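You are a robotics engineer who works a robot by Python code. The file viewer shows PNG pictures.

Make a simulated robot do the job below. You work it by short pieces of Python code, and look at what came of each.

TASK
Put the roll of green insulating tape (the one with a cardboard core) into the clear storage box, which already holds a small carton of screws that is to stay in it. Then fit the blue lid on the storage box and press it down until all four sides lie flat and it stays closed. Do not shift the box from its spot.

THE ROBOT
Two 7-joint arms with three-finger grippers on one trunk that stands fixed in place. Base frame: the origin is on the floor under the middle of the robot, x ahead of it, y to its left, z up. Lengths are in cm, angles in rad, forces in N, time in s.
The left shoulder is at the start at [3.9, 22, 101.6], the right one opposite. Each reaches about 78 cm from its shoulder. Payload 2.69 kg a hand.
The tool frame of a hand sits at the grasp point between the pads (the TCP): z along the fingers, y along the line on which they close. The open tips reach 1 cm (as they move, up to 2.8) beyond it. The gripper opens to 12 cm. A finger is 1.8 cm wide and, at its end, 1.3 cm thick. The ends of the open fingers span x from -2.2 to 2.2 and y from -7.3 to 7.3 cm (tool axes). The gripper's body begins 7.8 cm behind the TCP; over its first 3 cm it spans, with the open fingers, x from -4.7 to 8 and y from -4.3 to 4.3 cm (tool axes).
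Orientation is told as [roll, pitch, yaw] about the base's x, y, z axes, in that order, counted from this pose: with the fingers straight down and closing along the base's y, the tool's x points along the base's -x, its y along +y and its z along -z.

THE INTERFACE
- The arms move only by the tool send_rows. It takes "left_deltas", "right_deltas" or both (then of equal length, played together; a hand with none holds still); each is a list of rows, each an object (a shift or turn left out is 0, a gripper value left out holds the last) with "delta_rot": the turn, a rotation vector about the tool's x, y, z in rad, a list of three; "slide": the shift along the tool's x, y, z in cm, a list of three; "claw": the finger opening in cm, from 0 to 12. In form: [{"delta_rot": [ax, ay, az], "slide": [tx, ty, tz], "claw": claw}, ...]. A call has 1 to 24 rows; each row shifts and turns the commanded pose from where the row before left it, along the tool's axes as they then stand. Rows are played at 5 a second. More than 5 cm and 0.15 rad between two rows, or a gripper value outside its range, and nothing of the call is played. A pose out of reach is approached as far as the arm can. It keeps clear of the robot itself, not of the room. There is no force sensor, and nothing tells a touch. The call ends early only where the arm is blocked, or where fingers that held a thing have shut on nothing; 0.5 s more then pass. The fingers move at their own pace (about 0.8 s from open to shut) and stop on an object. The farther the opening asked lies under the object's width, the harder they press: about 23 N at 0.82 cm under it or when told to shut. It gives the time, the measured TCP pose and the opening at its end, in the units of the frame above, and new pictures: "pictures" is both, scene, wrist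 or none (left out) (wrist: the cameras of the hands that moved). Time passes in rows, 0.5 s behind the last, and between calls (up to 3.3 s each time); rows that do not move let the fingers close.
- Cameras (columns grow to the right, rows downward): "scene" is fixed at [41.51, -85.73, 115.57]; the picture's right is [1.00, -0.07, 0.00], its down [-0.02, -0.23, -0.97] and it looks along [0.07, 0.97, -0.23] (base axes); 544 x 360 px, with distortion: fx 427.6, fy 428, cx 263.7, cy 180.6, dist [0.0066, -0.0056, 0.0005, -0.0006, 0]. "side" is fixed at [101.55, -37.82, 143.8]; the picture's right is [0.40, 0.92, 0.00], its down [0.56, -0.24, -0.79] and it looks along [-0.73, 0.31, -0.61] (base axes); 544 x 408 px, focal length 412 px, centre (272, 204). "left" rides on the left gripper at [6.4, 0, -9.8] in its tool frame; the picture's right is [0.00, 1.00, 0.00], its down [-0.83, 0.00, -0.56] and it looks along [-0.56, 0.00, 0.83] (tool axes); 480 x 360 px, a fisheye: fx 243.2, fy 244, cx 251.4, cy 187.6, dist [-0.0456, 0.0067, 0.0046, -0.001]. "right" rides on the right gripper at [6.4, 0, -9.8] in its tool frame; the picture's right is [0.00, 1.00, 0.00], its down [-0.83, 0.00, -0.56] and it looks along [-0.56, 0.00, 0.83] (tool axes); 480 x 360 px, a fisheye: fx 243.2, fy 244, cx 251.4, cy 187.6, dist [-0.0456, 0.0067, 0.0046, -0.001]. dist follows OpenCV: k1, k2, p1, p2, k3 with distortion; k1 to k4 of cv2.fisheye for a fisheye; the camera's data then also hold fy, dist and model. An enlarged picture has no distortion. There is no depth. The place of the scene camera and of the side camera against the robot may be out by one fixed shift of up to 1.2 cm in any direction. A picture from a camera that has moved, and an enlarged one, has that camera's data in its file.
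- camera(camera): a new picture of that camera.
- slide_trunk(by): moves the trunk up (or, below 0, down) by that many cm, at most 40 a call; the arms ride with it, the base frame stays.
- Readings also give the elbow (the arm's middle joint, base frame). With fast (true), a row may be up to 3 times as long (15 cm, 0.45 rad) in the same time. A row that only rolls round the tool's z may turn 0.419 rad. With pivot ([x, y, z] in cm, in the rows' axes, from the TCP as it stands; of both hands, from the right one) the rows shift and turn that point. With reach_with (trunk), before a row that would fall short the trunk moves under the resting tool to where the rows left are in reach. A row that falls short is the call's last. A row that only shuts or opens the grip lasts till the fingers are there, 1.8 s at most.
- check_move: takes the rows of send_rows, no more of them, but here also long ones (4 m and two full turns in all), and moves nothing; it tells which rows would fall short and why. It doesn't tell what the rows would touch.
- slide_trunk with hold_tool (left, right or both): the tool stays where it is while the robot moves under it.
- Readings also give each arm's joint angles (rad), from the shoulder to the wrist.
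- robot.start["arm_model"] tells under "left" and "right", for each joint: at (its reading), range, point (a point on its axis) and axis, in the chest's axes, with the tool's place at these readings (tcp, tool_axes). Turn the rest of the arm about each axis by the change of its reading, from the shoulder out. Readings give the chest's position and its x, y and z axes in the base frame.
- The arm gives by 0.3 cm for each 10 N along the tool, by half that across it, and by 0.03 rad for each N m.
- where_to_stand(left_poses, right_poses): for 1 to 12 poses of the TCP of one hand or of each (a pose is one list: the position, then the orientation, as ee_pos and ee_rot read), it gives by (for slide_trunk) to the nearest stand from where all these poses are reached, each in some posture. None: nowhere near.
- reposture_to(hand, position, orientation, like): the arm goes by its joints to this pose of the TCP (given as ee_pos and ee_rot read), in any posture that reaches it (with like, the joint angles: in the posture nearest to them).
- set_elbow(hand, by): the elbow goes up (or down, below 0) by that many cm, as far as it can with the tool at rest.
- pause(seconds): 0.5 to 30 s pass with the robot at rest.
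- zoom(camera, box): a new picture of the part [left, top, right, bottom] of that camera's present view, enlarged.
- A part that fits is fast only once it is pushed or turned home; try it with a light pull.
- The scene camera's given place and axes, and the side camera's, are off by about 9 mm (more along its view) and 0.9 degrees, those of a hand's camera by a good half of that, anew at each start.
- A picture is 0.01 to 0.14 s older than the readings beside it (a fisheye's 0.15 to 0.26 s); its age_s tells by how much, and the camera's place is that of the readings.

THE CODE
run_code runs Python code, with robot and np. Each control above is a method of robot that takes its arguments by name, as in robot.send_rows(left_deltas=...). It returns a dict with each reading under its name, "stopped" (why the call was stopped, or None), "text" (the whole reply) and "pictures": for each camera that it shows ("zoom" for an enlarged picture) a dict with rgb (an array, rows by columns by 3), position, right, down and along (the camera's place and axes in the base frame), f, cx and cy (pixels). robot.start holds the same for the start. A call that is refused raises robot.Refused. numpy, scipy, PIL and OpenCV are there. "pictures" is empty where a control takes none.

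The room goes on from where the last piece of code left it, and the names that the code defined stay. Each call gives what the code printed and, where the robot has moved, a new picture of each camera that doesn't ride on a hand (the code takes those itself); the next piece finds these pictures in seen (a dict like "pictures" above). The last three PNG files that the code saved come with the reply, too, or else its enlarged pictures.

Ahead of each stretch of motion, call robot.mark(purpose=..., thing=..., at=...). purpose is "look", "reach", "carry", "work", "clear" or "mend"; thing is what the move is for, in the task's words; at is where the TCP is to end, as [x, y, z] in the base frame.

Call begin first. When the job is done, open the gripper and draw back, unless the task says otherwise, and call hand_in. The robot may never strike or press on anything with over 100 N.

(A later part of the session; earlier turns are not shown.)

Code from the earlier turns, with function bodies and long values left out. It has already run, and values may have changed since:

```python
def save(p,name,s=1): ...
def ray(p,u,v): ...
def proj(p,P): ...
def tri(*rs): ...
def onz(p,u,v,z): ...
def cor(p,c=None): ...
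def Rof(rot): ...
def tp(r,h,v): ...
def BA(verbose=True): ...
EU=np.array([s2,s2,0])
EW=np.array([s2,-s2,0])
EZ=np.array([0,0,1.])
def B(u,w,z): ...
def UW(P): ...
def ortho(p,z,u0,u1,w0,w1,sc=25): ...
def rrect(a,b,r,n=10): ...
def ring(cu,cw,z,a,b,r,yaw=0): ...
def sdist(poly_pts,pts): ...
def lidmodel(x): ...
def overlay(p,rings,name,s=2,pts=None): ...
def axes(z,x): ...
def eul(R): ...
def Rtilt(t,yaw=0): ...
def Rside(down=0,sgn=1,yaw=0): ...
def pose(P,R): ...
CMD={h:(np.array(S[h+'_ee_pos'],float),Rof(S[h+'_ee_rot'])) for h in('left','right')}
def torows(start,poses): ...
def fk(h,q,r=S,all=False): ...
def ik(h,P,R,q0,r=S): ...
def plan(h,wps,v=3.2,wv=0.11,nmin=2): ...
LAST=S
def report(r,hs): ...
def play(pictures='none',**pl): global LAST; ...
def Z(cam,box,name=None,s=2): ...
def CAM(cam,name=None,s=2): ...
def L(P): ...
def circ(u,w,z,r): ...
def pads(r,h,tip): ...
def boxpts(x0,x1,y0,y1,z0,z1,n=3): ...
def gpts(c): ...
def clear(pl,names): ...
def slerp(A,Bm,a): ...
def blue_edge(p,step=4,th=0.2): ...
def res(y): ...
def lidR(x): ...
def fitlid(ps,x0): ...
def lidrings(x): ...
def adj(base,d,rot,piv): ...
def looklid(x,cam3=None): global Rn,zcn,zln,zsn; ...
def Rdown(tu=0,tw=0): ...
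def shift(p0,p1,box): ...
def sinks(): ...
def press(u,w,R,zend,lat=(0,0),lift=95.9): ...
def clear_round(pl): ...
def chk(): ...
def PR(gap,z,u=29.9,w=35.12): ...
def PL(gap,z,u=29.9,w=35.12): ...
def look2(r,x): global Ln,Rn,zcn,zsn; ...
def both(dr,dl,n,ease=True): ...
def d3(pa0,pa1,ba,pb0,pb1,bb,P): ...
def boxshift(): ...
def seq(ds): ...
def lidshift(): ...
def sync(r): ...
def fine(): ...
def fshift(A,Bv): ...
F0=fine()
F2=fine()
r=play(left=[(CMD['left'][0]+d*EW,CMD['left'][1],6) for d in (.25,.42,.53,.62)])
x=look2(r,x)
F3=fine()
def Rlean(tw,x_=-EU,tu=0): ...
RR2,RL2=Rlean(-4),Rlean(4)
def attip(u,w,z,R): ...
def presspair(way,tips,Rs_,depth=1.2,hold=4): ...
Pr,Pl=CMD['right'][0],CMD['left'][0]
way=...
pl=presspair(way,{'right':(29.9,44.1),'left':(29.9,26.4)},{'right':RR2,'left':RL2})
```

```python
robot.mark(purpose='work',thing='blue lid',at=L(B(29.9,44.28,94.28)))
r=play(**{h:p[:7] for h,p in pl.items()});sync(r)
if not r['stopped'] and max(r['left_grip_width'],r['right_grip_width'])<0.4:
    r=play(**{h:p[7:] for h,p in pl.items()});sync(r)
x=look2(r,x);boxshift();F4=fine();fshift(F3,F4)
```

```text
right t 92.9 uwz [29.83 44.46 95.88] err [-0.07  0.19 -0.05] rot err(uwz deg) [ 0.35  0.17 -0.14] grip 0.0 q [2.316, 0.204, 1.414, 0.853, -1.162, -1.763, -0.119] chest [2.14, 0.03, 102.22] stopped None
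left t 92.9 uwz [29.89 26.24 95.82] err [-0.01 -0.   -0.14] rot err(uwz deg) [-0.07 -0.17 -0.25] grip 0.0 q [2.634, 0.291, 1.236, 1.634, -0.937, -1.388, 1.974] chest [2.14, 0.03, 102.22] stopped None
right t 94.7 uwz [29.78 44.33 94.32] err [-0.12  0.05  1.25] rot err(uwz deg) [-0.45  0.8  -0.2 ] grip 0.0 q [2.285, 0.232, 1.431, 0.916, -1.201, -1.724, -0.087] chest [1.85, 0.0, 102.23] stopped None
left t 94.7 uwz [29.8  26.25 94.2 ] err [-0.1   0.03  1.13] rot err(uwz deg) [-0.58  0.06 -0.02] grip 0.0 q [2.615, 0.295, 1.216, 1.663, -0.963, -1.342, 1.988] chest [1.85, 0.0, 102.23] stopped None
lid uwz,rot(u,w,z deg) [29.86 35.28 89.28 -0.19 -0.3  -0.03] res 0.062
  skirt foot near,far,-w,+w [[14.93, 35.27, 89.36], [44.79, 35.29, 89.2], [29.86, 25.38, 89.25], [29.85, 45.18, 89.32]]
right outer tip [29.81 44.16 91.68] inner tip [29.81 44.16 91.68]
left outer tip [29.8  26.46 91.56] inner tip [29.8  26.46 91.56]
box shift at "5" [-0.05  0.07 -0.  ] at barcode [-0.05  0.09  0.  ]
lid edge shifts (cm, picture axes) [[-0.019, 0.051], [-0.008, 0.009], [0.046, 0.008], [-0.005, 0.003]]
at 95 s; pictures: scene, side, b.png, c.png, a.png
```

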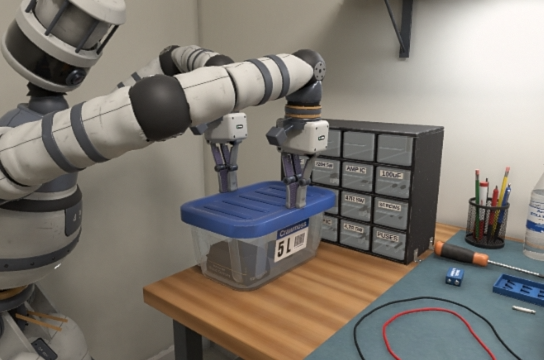

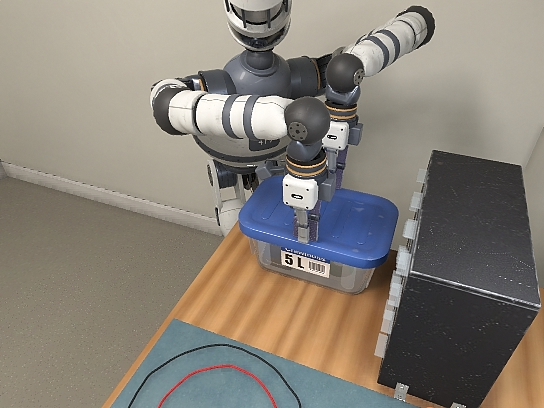

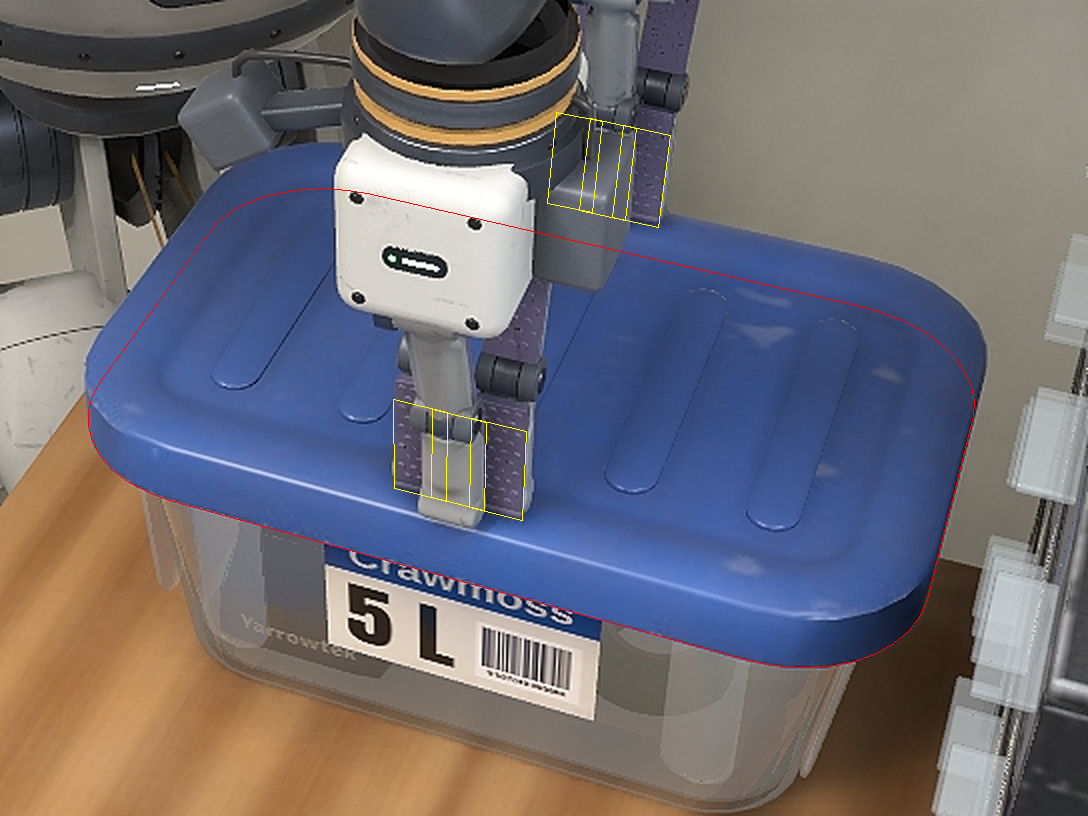

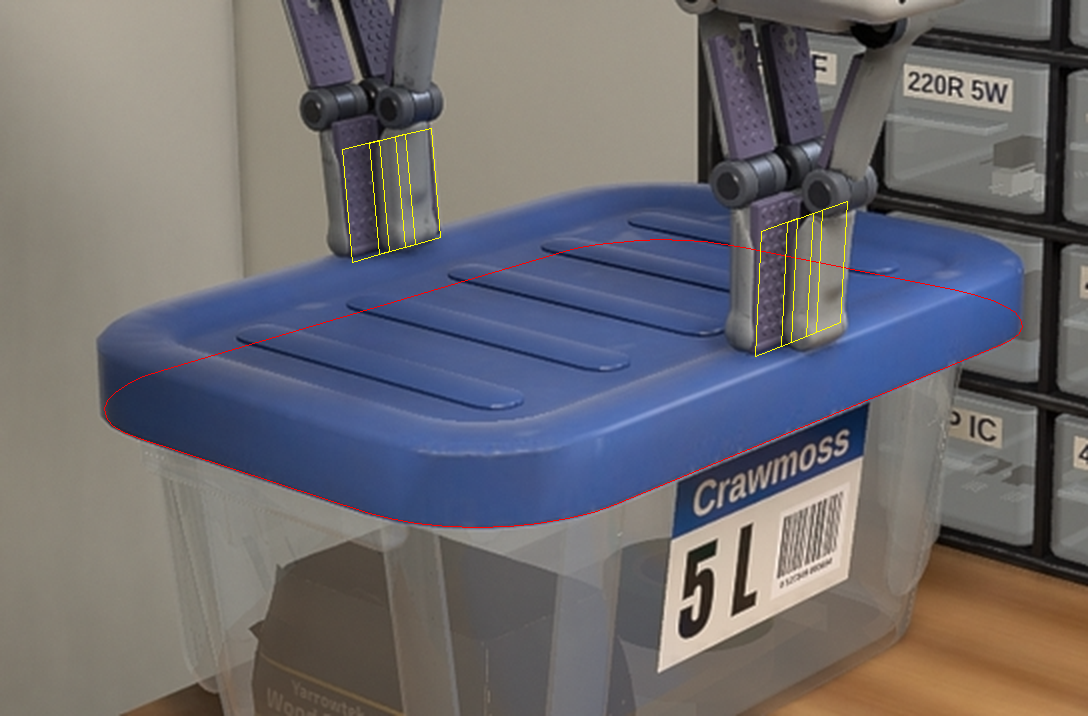

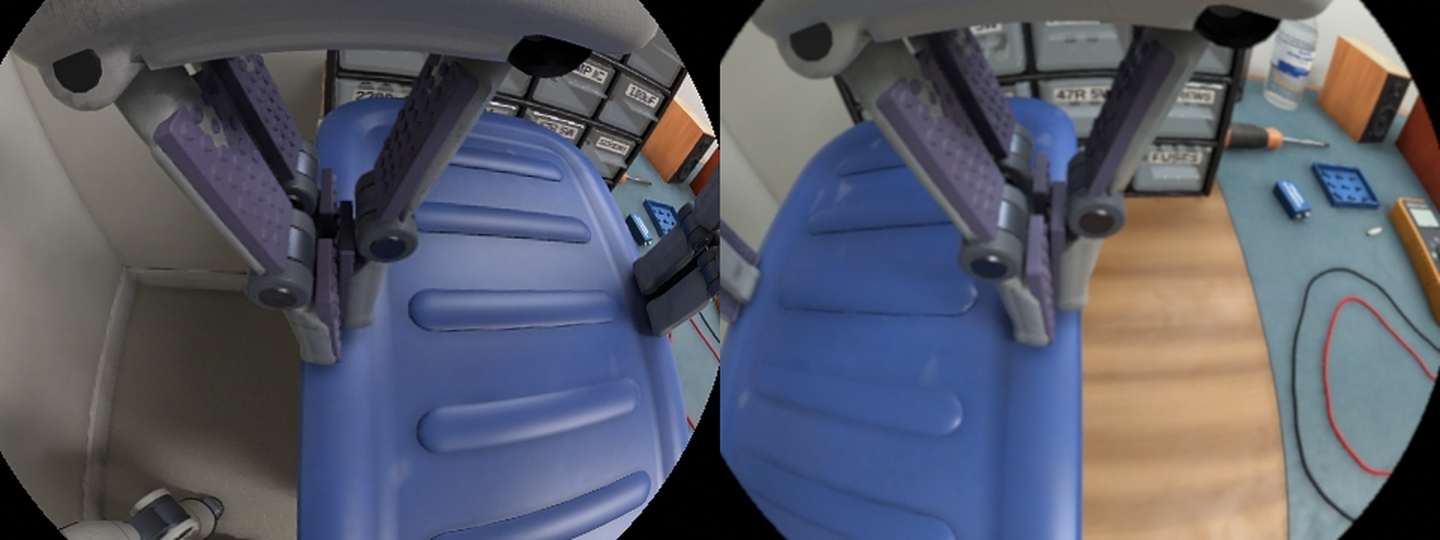

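```python
RR3,RL3=Rlean(0,-EW,2),Rlean(2,-EW,17)
Pr,Pl=CMD['right'][0],CMD['left'][0]
way={'right':[(Pr+B(0,0,2.2),None,0),(B(27,43.5,96.8),slerp(RR2,RR3,.15),0),(B(17.5,37,96.8),slerp(RR2,RR3,.9),0)],
     'left':[(Pl+B(0,0,2.2),None,0),(B(32.5,27,96.8),slerp(RL2,RL3,.15),0),(B(41.2,33.7,96.8),slerp(RL2,RL3,.9),0)]}
pl=presspair(way,{'right':(16.1,35.25),'left':(43.6,35.3)},{'right':RR3,'left':RL3},depth=1.1)
for i in range(1,7):
    P,R,c=pl['left'][-i];pl['left'][-i]=(P+EU*0.12*min(1,(7-i)/3),R,c)
c=robot.check_move(right_deltas=torows(CMD['right'],pl['right'][:24]),left_deltas=torows(CMD['left'],pl['left'][:24]))['text'];print(len(pl['left']),len(pl['right']),c)
q=np.array(LAST['left_joint angles'])
for p in pl['left'][::4]:
    q,e,m=ik('left',p[0],p[1],q);print(q.round(2),UW(fk('left',q,all=True)[2][[3,5]]).tolist())
```

```text
right 15 [0.  1.1 2.  2.2 2.2 2.2 2.2 2.2 2.2 2.2 2.2 2.2 2.2 1.3 0.8] {'cab': array([11.4, 11.5, 13.2, 14.6, 15.8, 17. , 18. , 18.9, 19.8, 20.7, 21.8,
       22.9, 24.3, 25.5, 26.1])}
left 15 [0.  1.1 2.  2.2 2.2 2.1 2.1 2.1 2.1 2.  2.  2.  2.  1.  0.4] {'cab': array([11.4, 11.3,  9.6,  8.4,  7.7,  7.1,  6.3,  5.6,  4.9,  4.3,  3.7,
        3.2,  2.6,  1.7,  1.3])}
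hand gap [10.4, 10.3, 9.6, 9.0, 8.6, 8.5, 8.3, 8.1, 8.0, 8.1, 8.4, 9.0, 9.9, 11.1, 11.7]
23 23 every row is in reach
[ 2.47  0.33  1.39  1.67 -1.1  -1.47  2.07] [[40.65, -0.12, 115.75], [29.91, 24.67, 116.13]]
[ 2.53  0.24  1.31  1.42 -1.06 -1.58  1.47] [[38.67, 1.37, 117.23], [32.49, 27.63, 118.79]]
[ 2.54  0.12  1.21  1.22 -1.09 -1.6   0.84] [[36.59, 3.88, 117.3], [33.74, 30.72, 118.53]]
[ 2.49  0.02  1.15  0.99 -1.17 -1.58  0.21] [[34.99, 6.45, 116.05], [35.38, 33.4, 118.03]]
[ 2.42  0.    1.15  0.94 -1.24 -1.53  0.05] [[35.27, 7.49, 114.17], [36.39, 34.47, 115.28]]
[ 2.4   0.01  1.15  0.97 -1.26 -1.51  0.06] [[35.65, 7.47, 113.69], [36.51, 34.47, 114.13]]
at 95 s; pictures: scene, side
```

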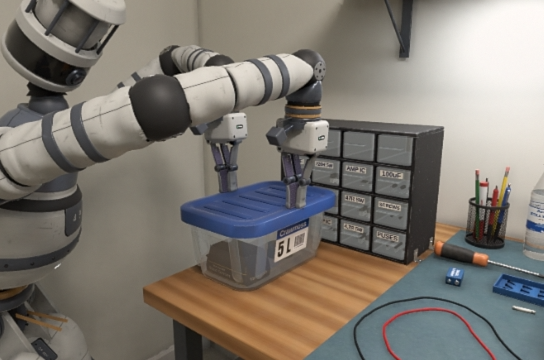

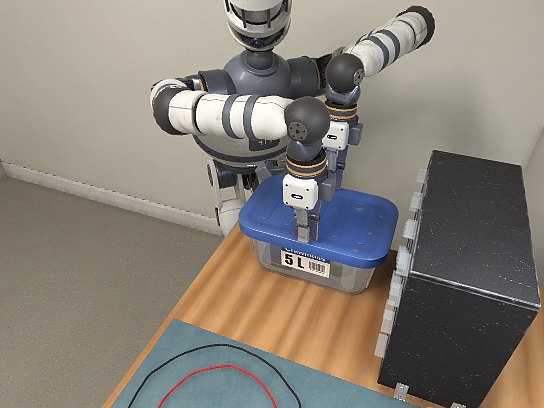

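```python
robot.mark(purpose='work',thing='blue lid',at=L(attip(16.1,35.25,91.65,RR3)))
r=play(**pl);sync(r)
x=look2(r,x);boxshift();F5=fine();fshift(F4,F5)
```

```text
right t 99.4 uwz [15.96 35.33 94.33] err [-0.05  0.08  1.15] rot err(uwz deg) [-0.11  0.23 -0.09] grip 0.0 q [2.611, 0.675, 1.267, 1.953, -1.054, -1.485, 1.97] chest [1.8, 0.01, 102.32] stopped None
left t 99.4 uwz [42.86 35.3  94.4 ] err [-0.09  0.09  1.34] rot err(uwz deg) [-0.92  0.23 -0.04] grip 0.0 q [2.386, 0.023, 1.225, 0.948, -1.318, -1.557, 0.059] chest [1.8, 0.01, 102.32] stopped None
lid uwz,rot(u,w,z deg) [29.85 35.25 89.29 -0.04 -0.29 -0.17] res 0.067
  skirt foot near,far,-w,+w [[14.92, 35.2, 89.37], [44.78, 35.29, 89.22], [29.88, 25.35, 89.29], [29.82, 45.15, 89.3]]
right outer tip [16.06 35.34 91.68] inner tip [16.06 35.34 91.68]
left outer tip [43.65 35.43 91.87] inner tip [43.65 35.43 91.87]
box shift at "5" [-0.05  0.07 -0.  ] at barcode [-0.05  0.09  0.  ]
lid edge shifts (cm, picture axes) [[-0.028, -0.006], [-0.007, -0.003], [0.003, -0.009], [-0.006, 0.011]]
at 99 s; pictures: scene, side, b.png, c.png, a.png
```

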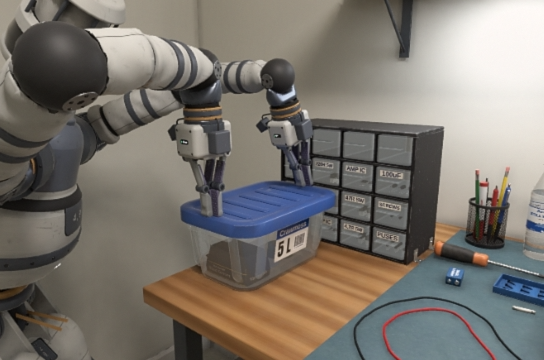

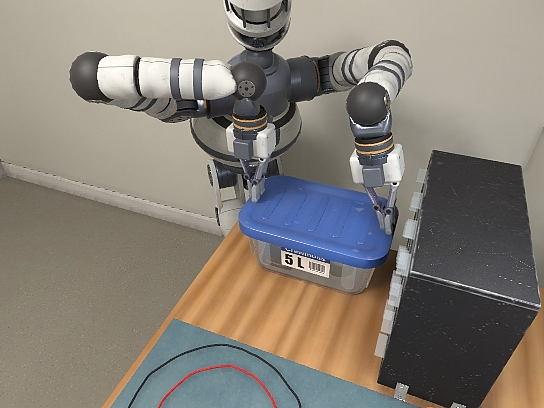

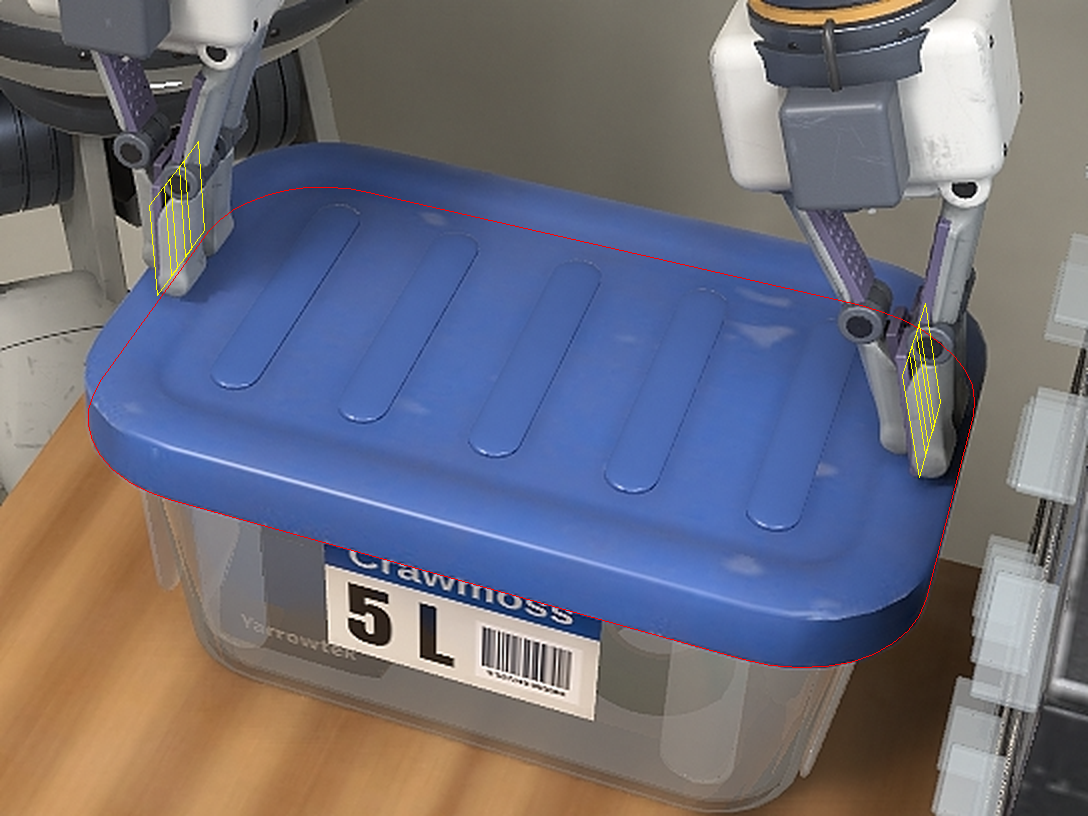

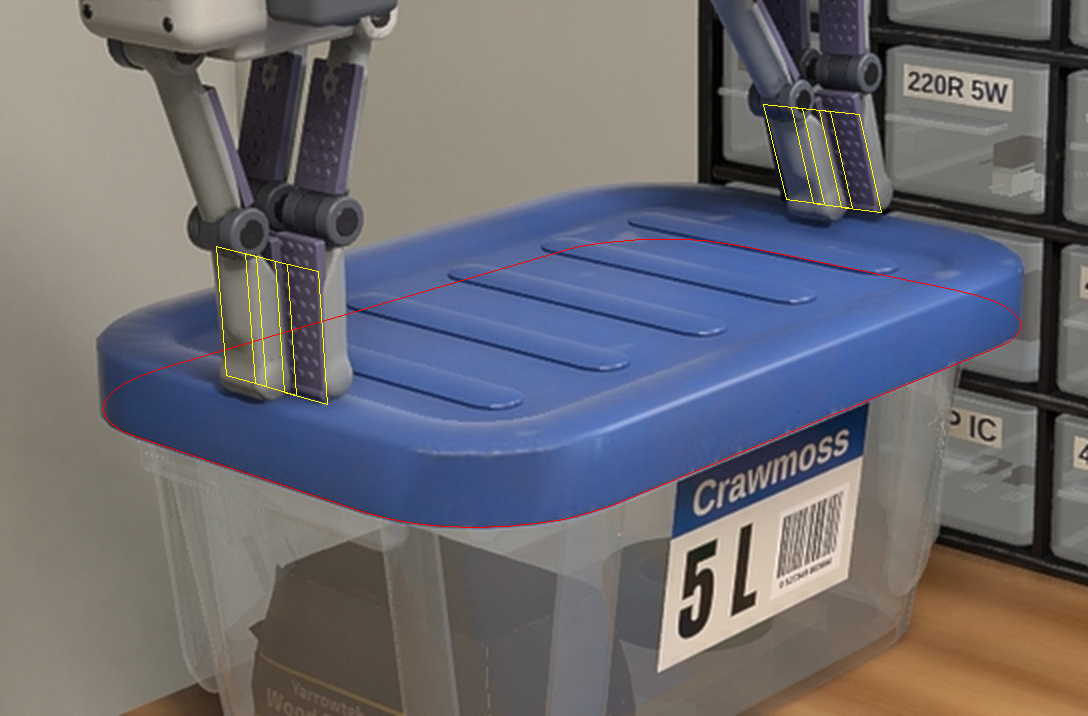

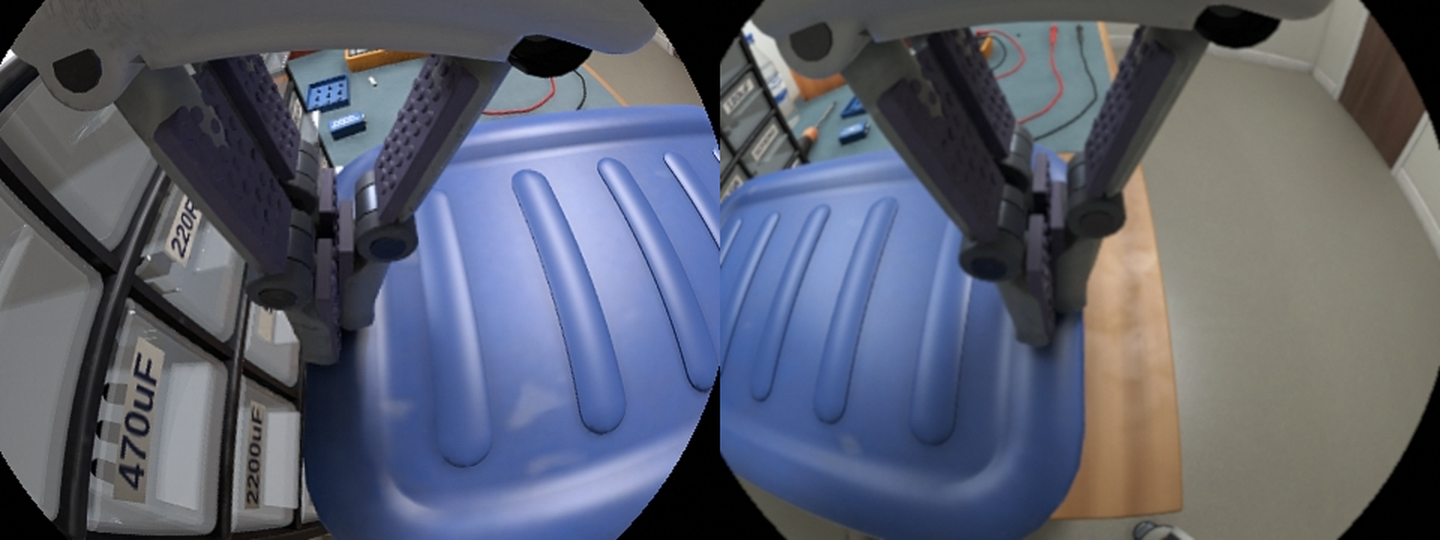

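```python
Pr,Pl=CMD['right'][0],CMD['left'][0]
plr=plan('right',[(Pr+B(0,0,3.5),None,0),(B(13.5,38,101),None,5),(B(9,43,106),None,12)],v=2.6,nmin=11)
pll=plan('left',[(Pl+B(-.3,0,3.5),None,0),(B(39,32,101.5),slerp(RL3,Rlean(0,-EW,5),.3),2),(B(32,21,107),Rlean(0,-EW,5),12)],v=2.8,nmin=11)
print(len(plr),len(pll),clear_round(plr),clear_round(pll),clear(pll,['cab']))
print('hand gap',[round(float(np.min(np.linalg.norm((a[0]+gpts(a[2])@a[1].T)[:,None]-(b[0]+gpts(b[2])@b[1].T)[None],axis=2))),1) for a,b in zip(plr,pll)])
c=robot.check_move(right_deltas=torows(CMD['right'],plr),left_deltas=torows(CMD['left'],pll))['text'];print(c)
if 'every row' in c:
    robot.mark(purpose='clear',thing='blue lid',at=L(plr[-1][0]))
    r=play(right=plr,left=pll);sync(r)
    x=looklid(x);boxshift()
    save(zsn,'b.png',2);save(zcn,'c.png',2);CAM('left','a.png')
```

```text
11 11 [ 0.   1.1  2.8  4.3  5.7  7.   8.2  9.4 10.5 11.4 11.7] [ 0.   1.6  3.7  5.5  6.8  8.   9.1 10.2 11.1 11.9 12.3] {'cab': array([1.2, 1.5, 2. , 3.4, 4.5, 5. , 5.5, 5.9, 6.2, 6.7, 7.1])}
hand gap [11.8, 11.7, 11.5, 11.0, 11.3, 11.4, 12.1, 13.6, 15.7, 17.5, 18.1]
every row is in reach
right t 102.3 uwz [  9.18  42.95 105.84] err [ 0.18 -0.05 -0.16] rot err(uwz deg) [0.34 0.01 0.02] grip 11.96 q [2.789, 0.841, 1.333, 1.667, -0.962, -1.883, 1.653] chest [2.01, 0.08, 102.2] stopped None
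left t 102.3 uwz [ 31.86  21.14 106.91] err [-0.14  0.14 -0.09] rot err(uwz deg) [-0.23 -0.07 -0.03] grip 12.01 q [2.714, 0.354, 1.47, 1.491, -0.937, -1.822, 0.375] chest [2.01, 0.08, 102.2] stopped None
lid uwz,rot(u,w,z deg) [29.86 35.26 89.34  0.12 -0.19 -0.24] res 0.028
  skirt foot near,far,-w,+w [[14.93, 35.2, 89.39], [44.78, 35.32, 89.29], [29.9, 25.36, 89.36], [29.82, 45.16, 89.32]]
box shift at "5" [-0.05  0.06 -0.  ] at barcode [-0.05  0.09  0.01]
at 102 s; pictures: scene, side, b.png, c.png, a.png
```

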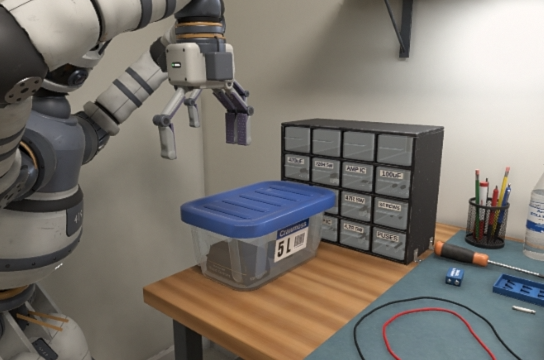

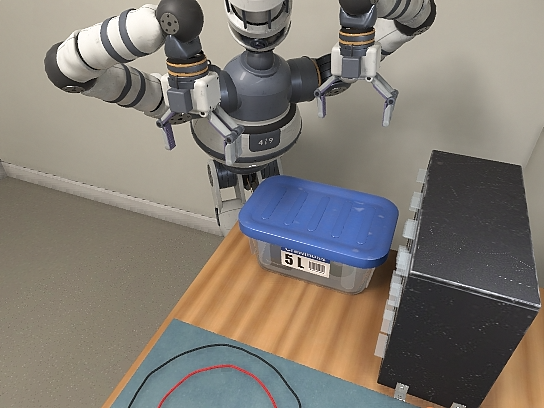

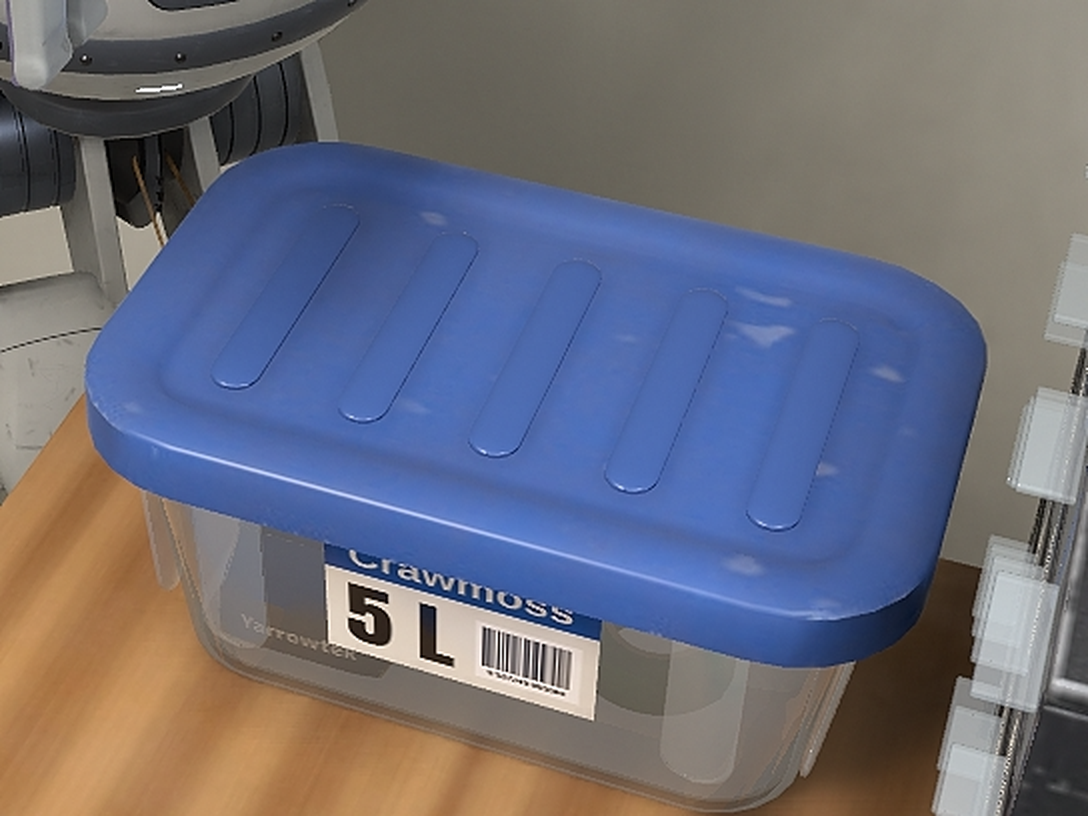

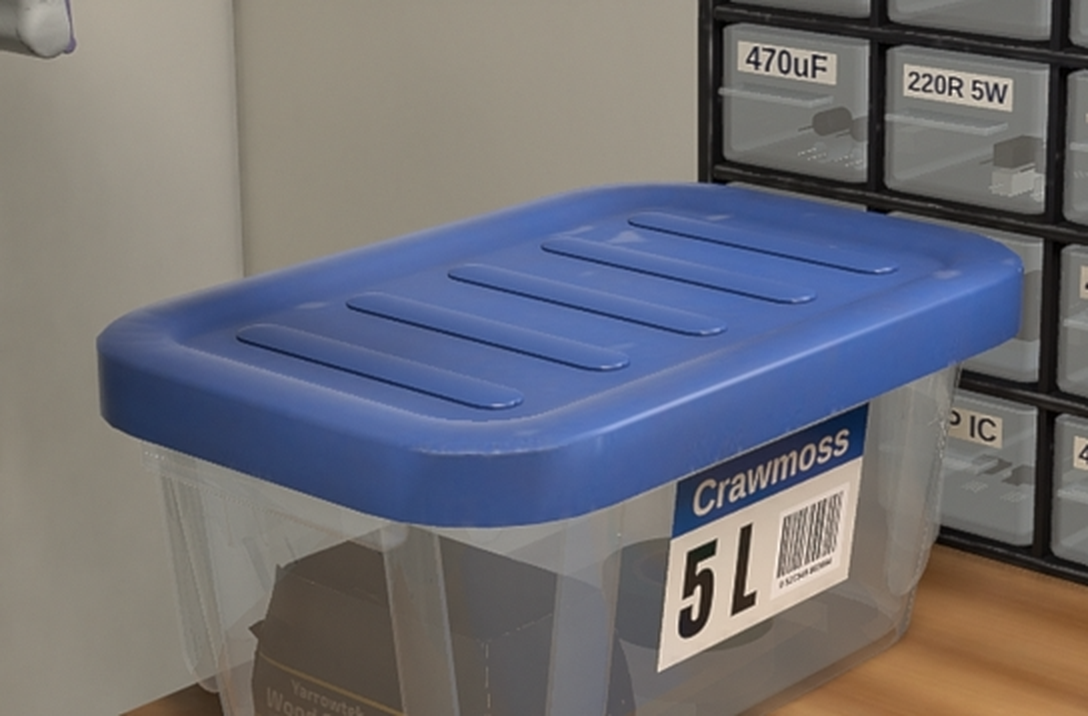

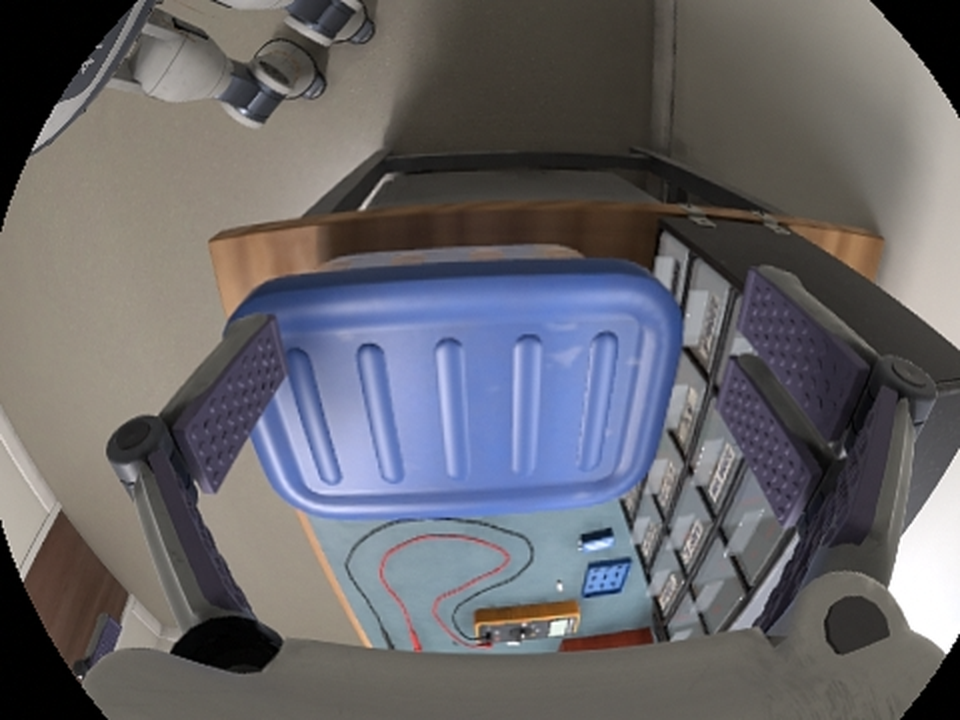

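Request:
hand_in()

```text
Handed in.
```

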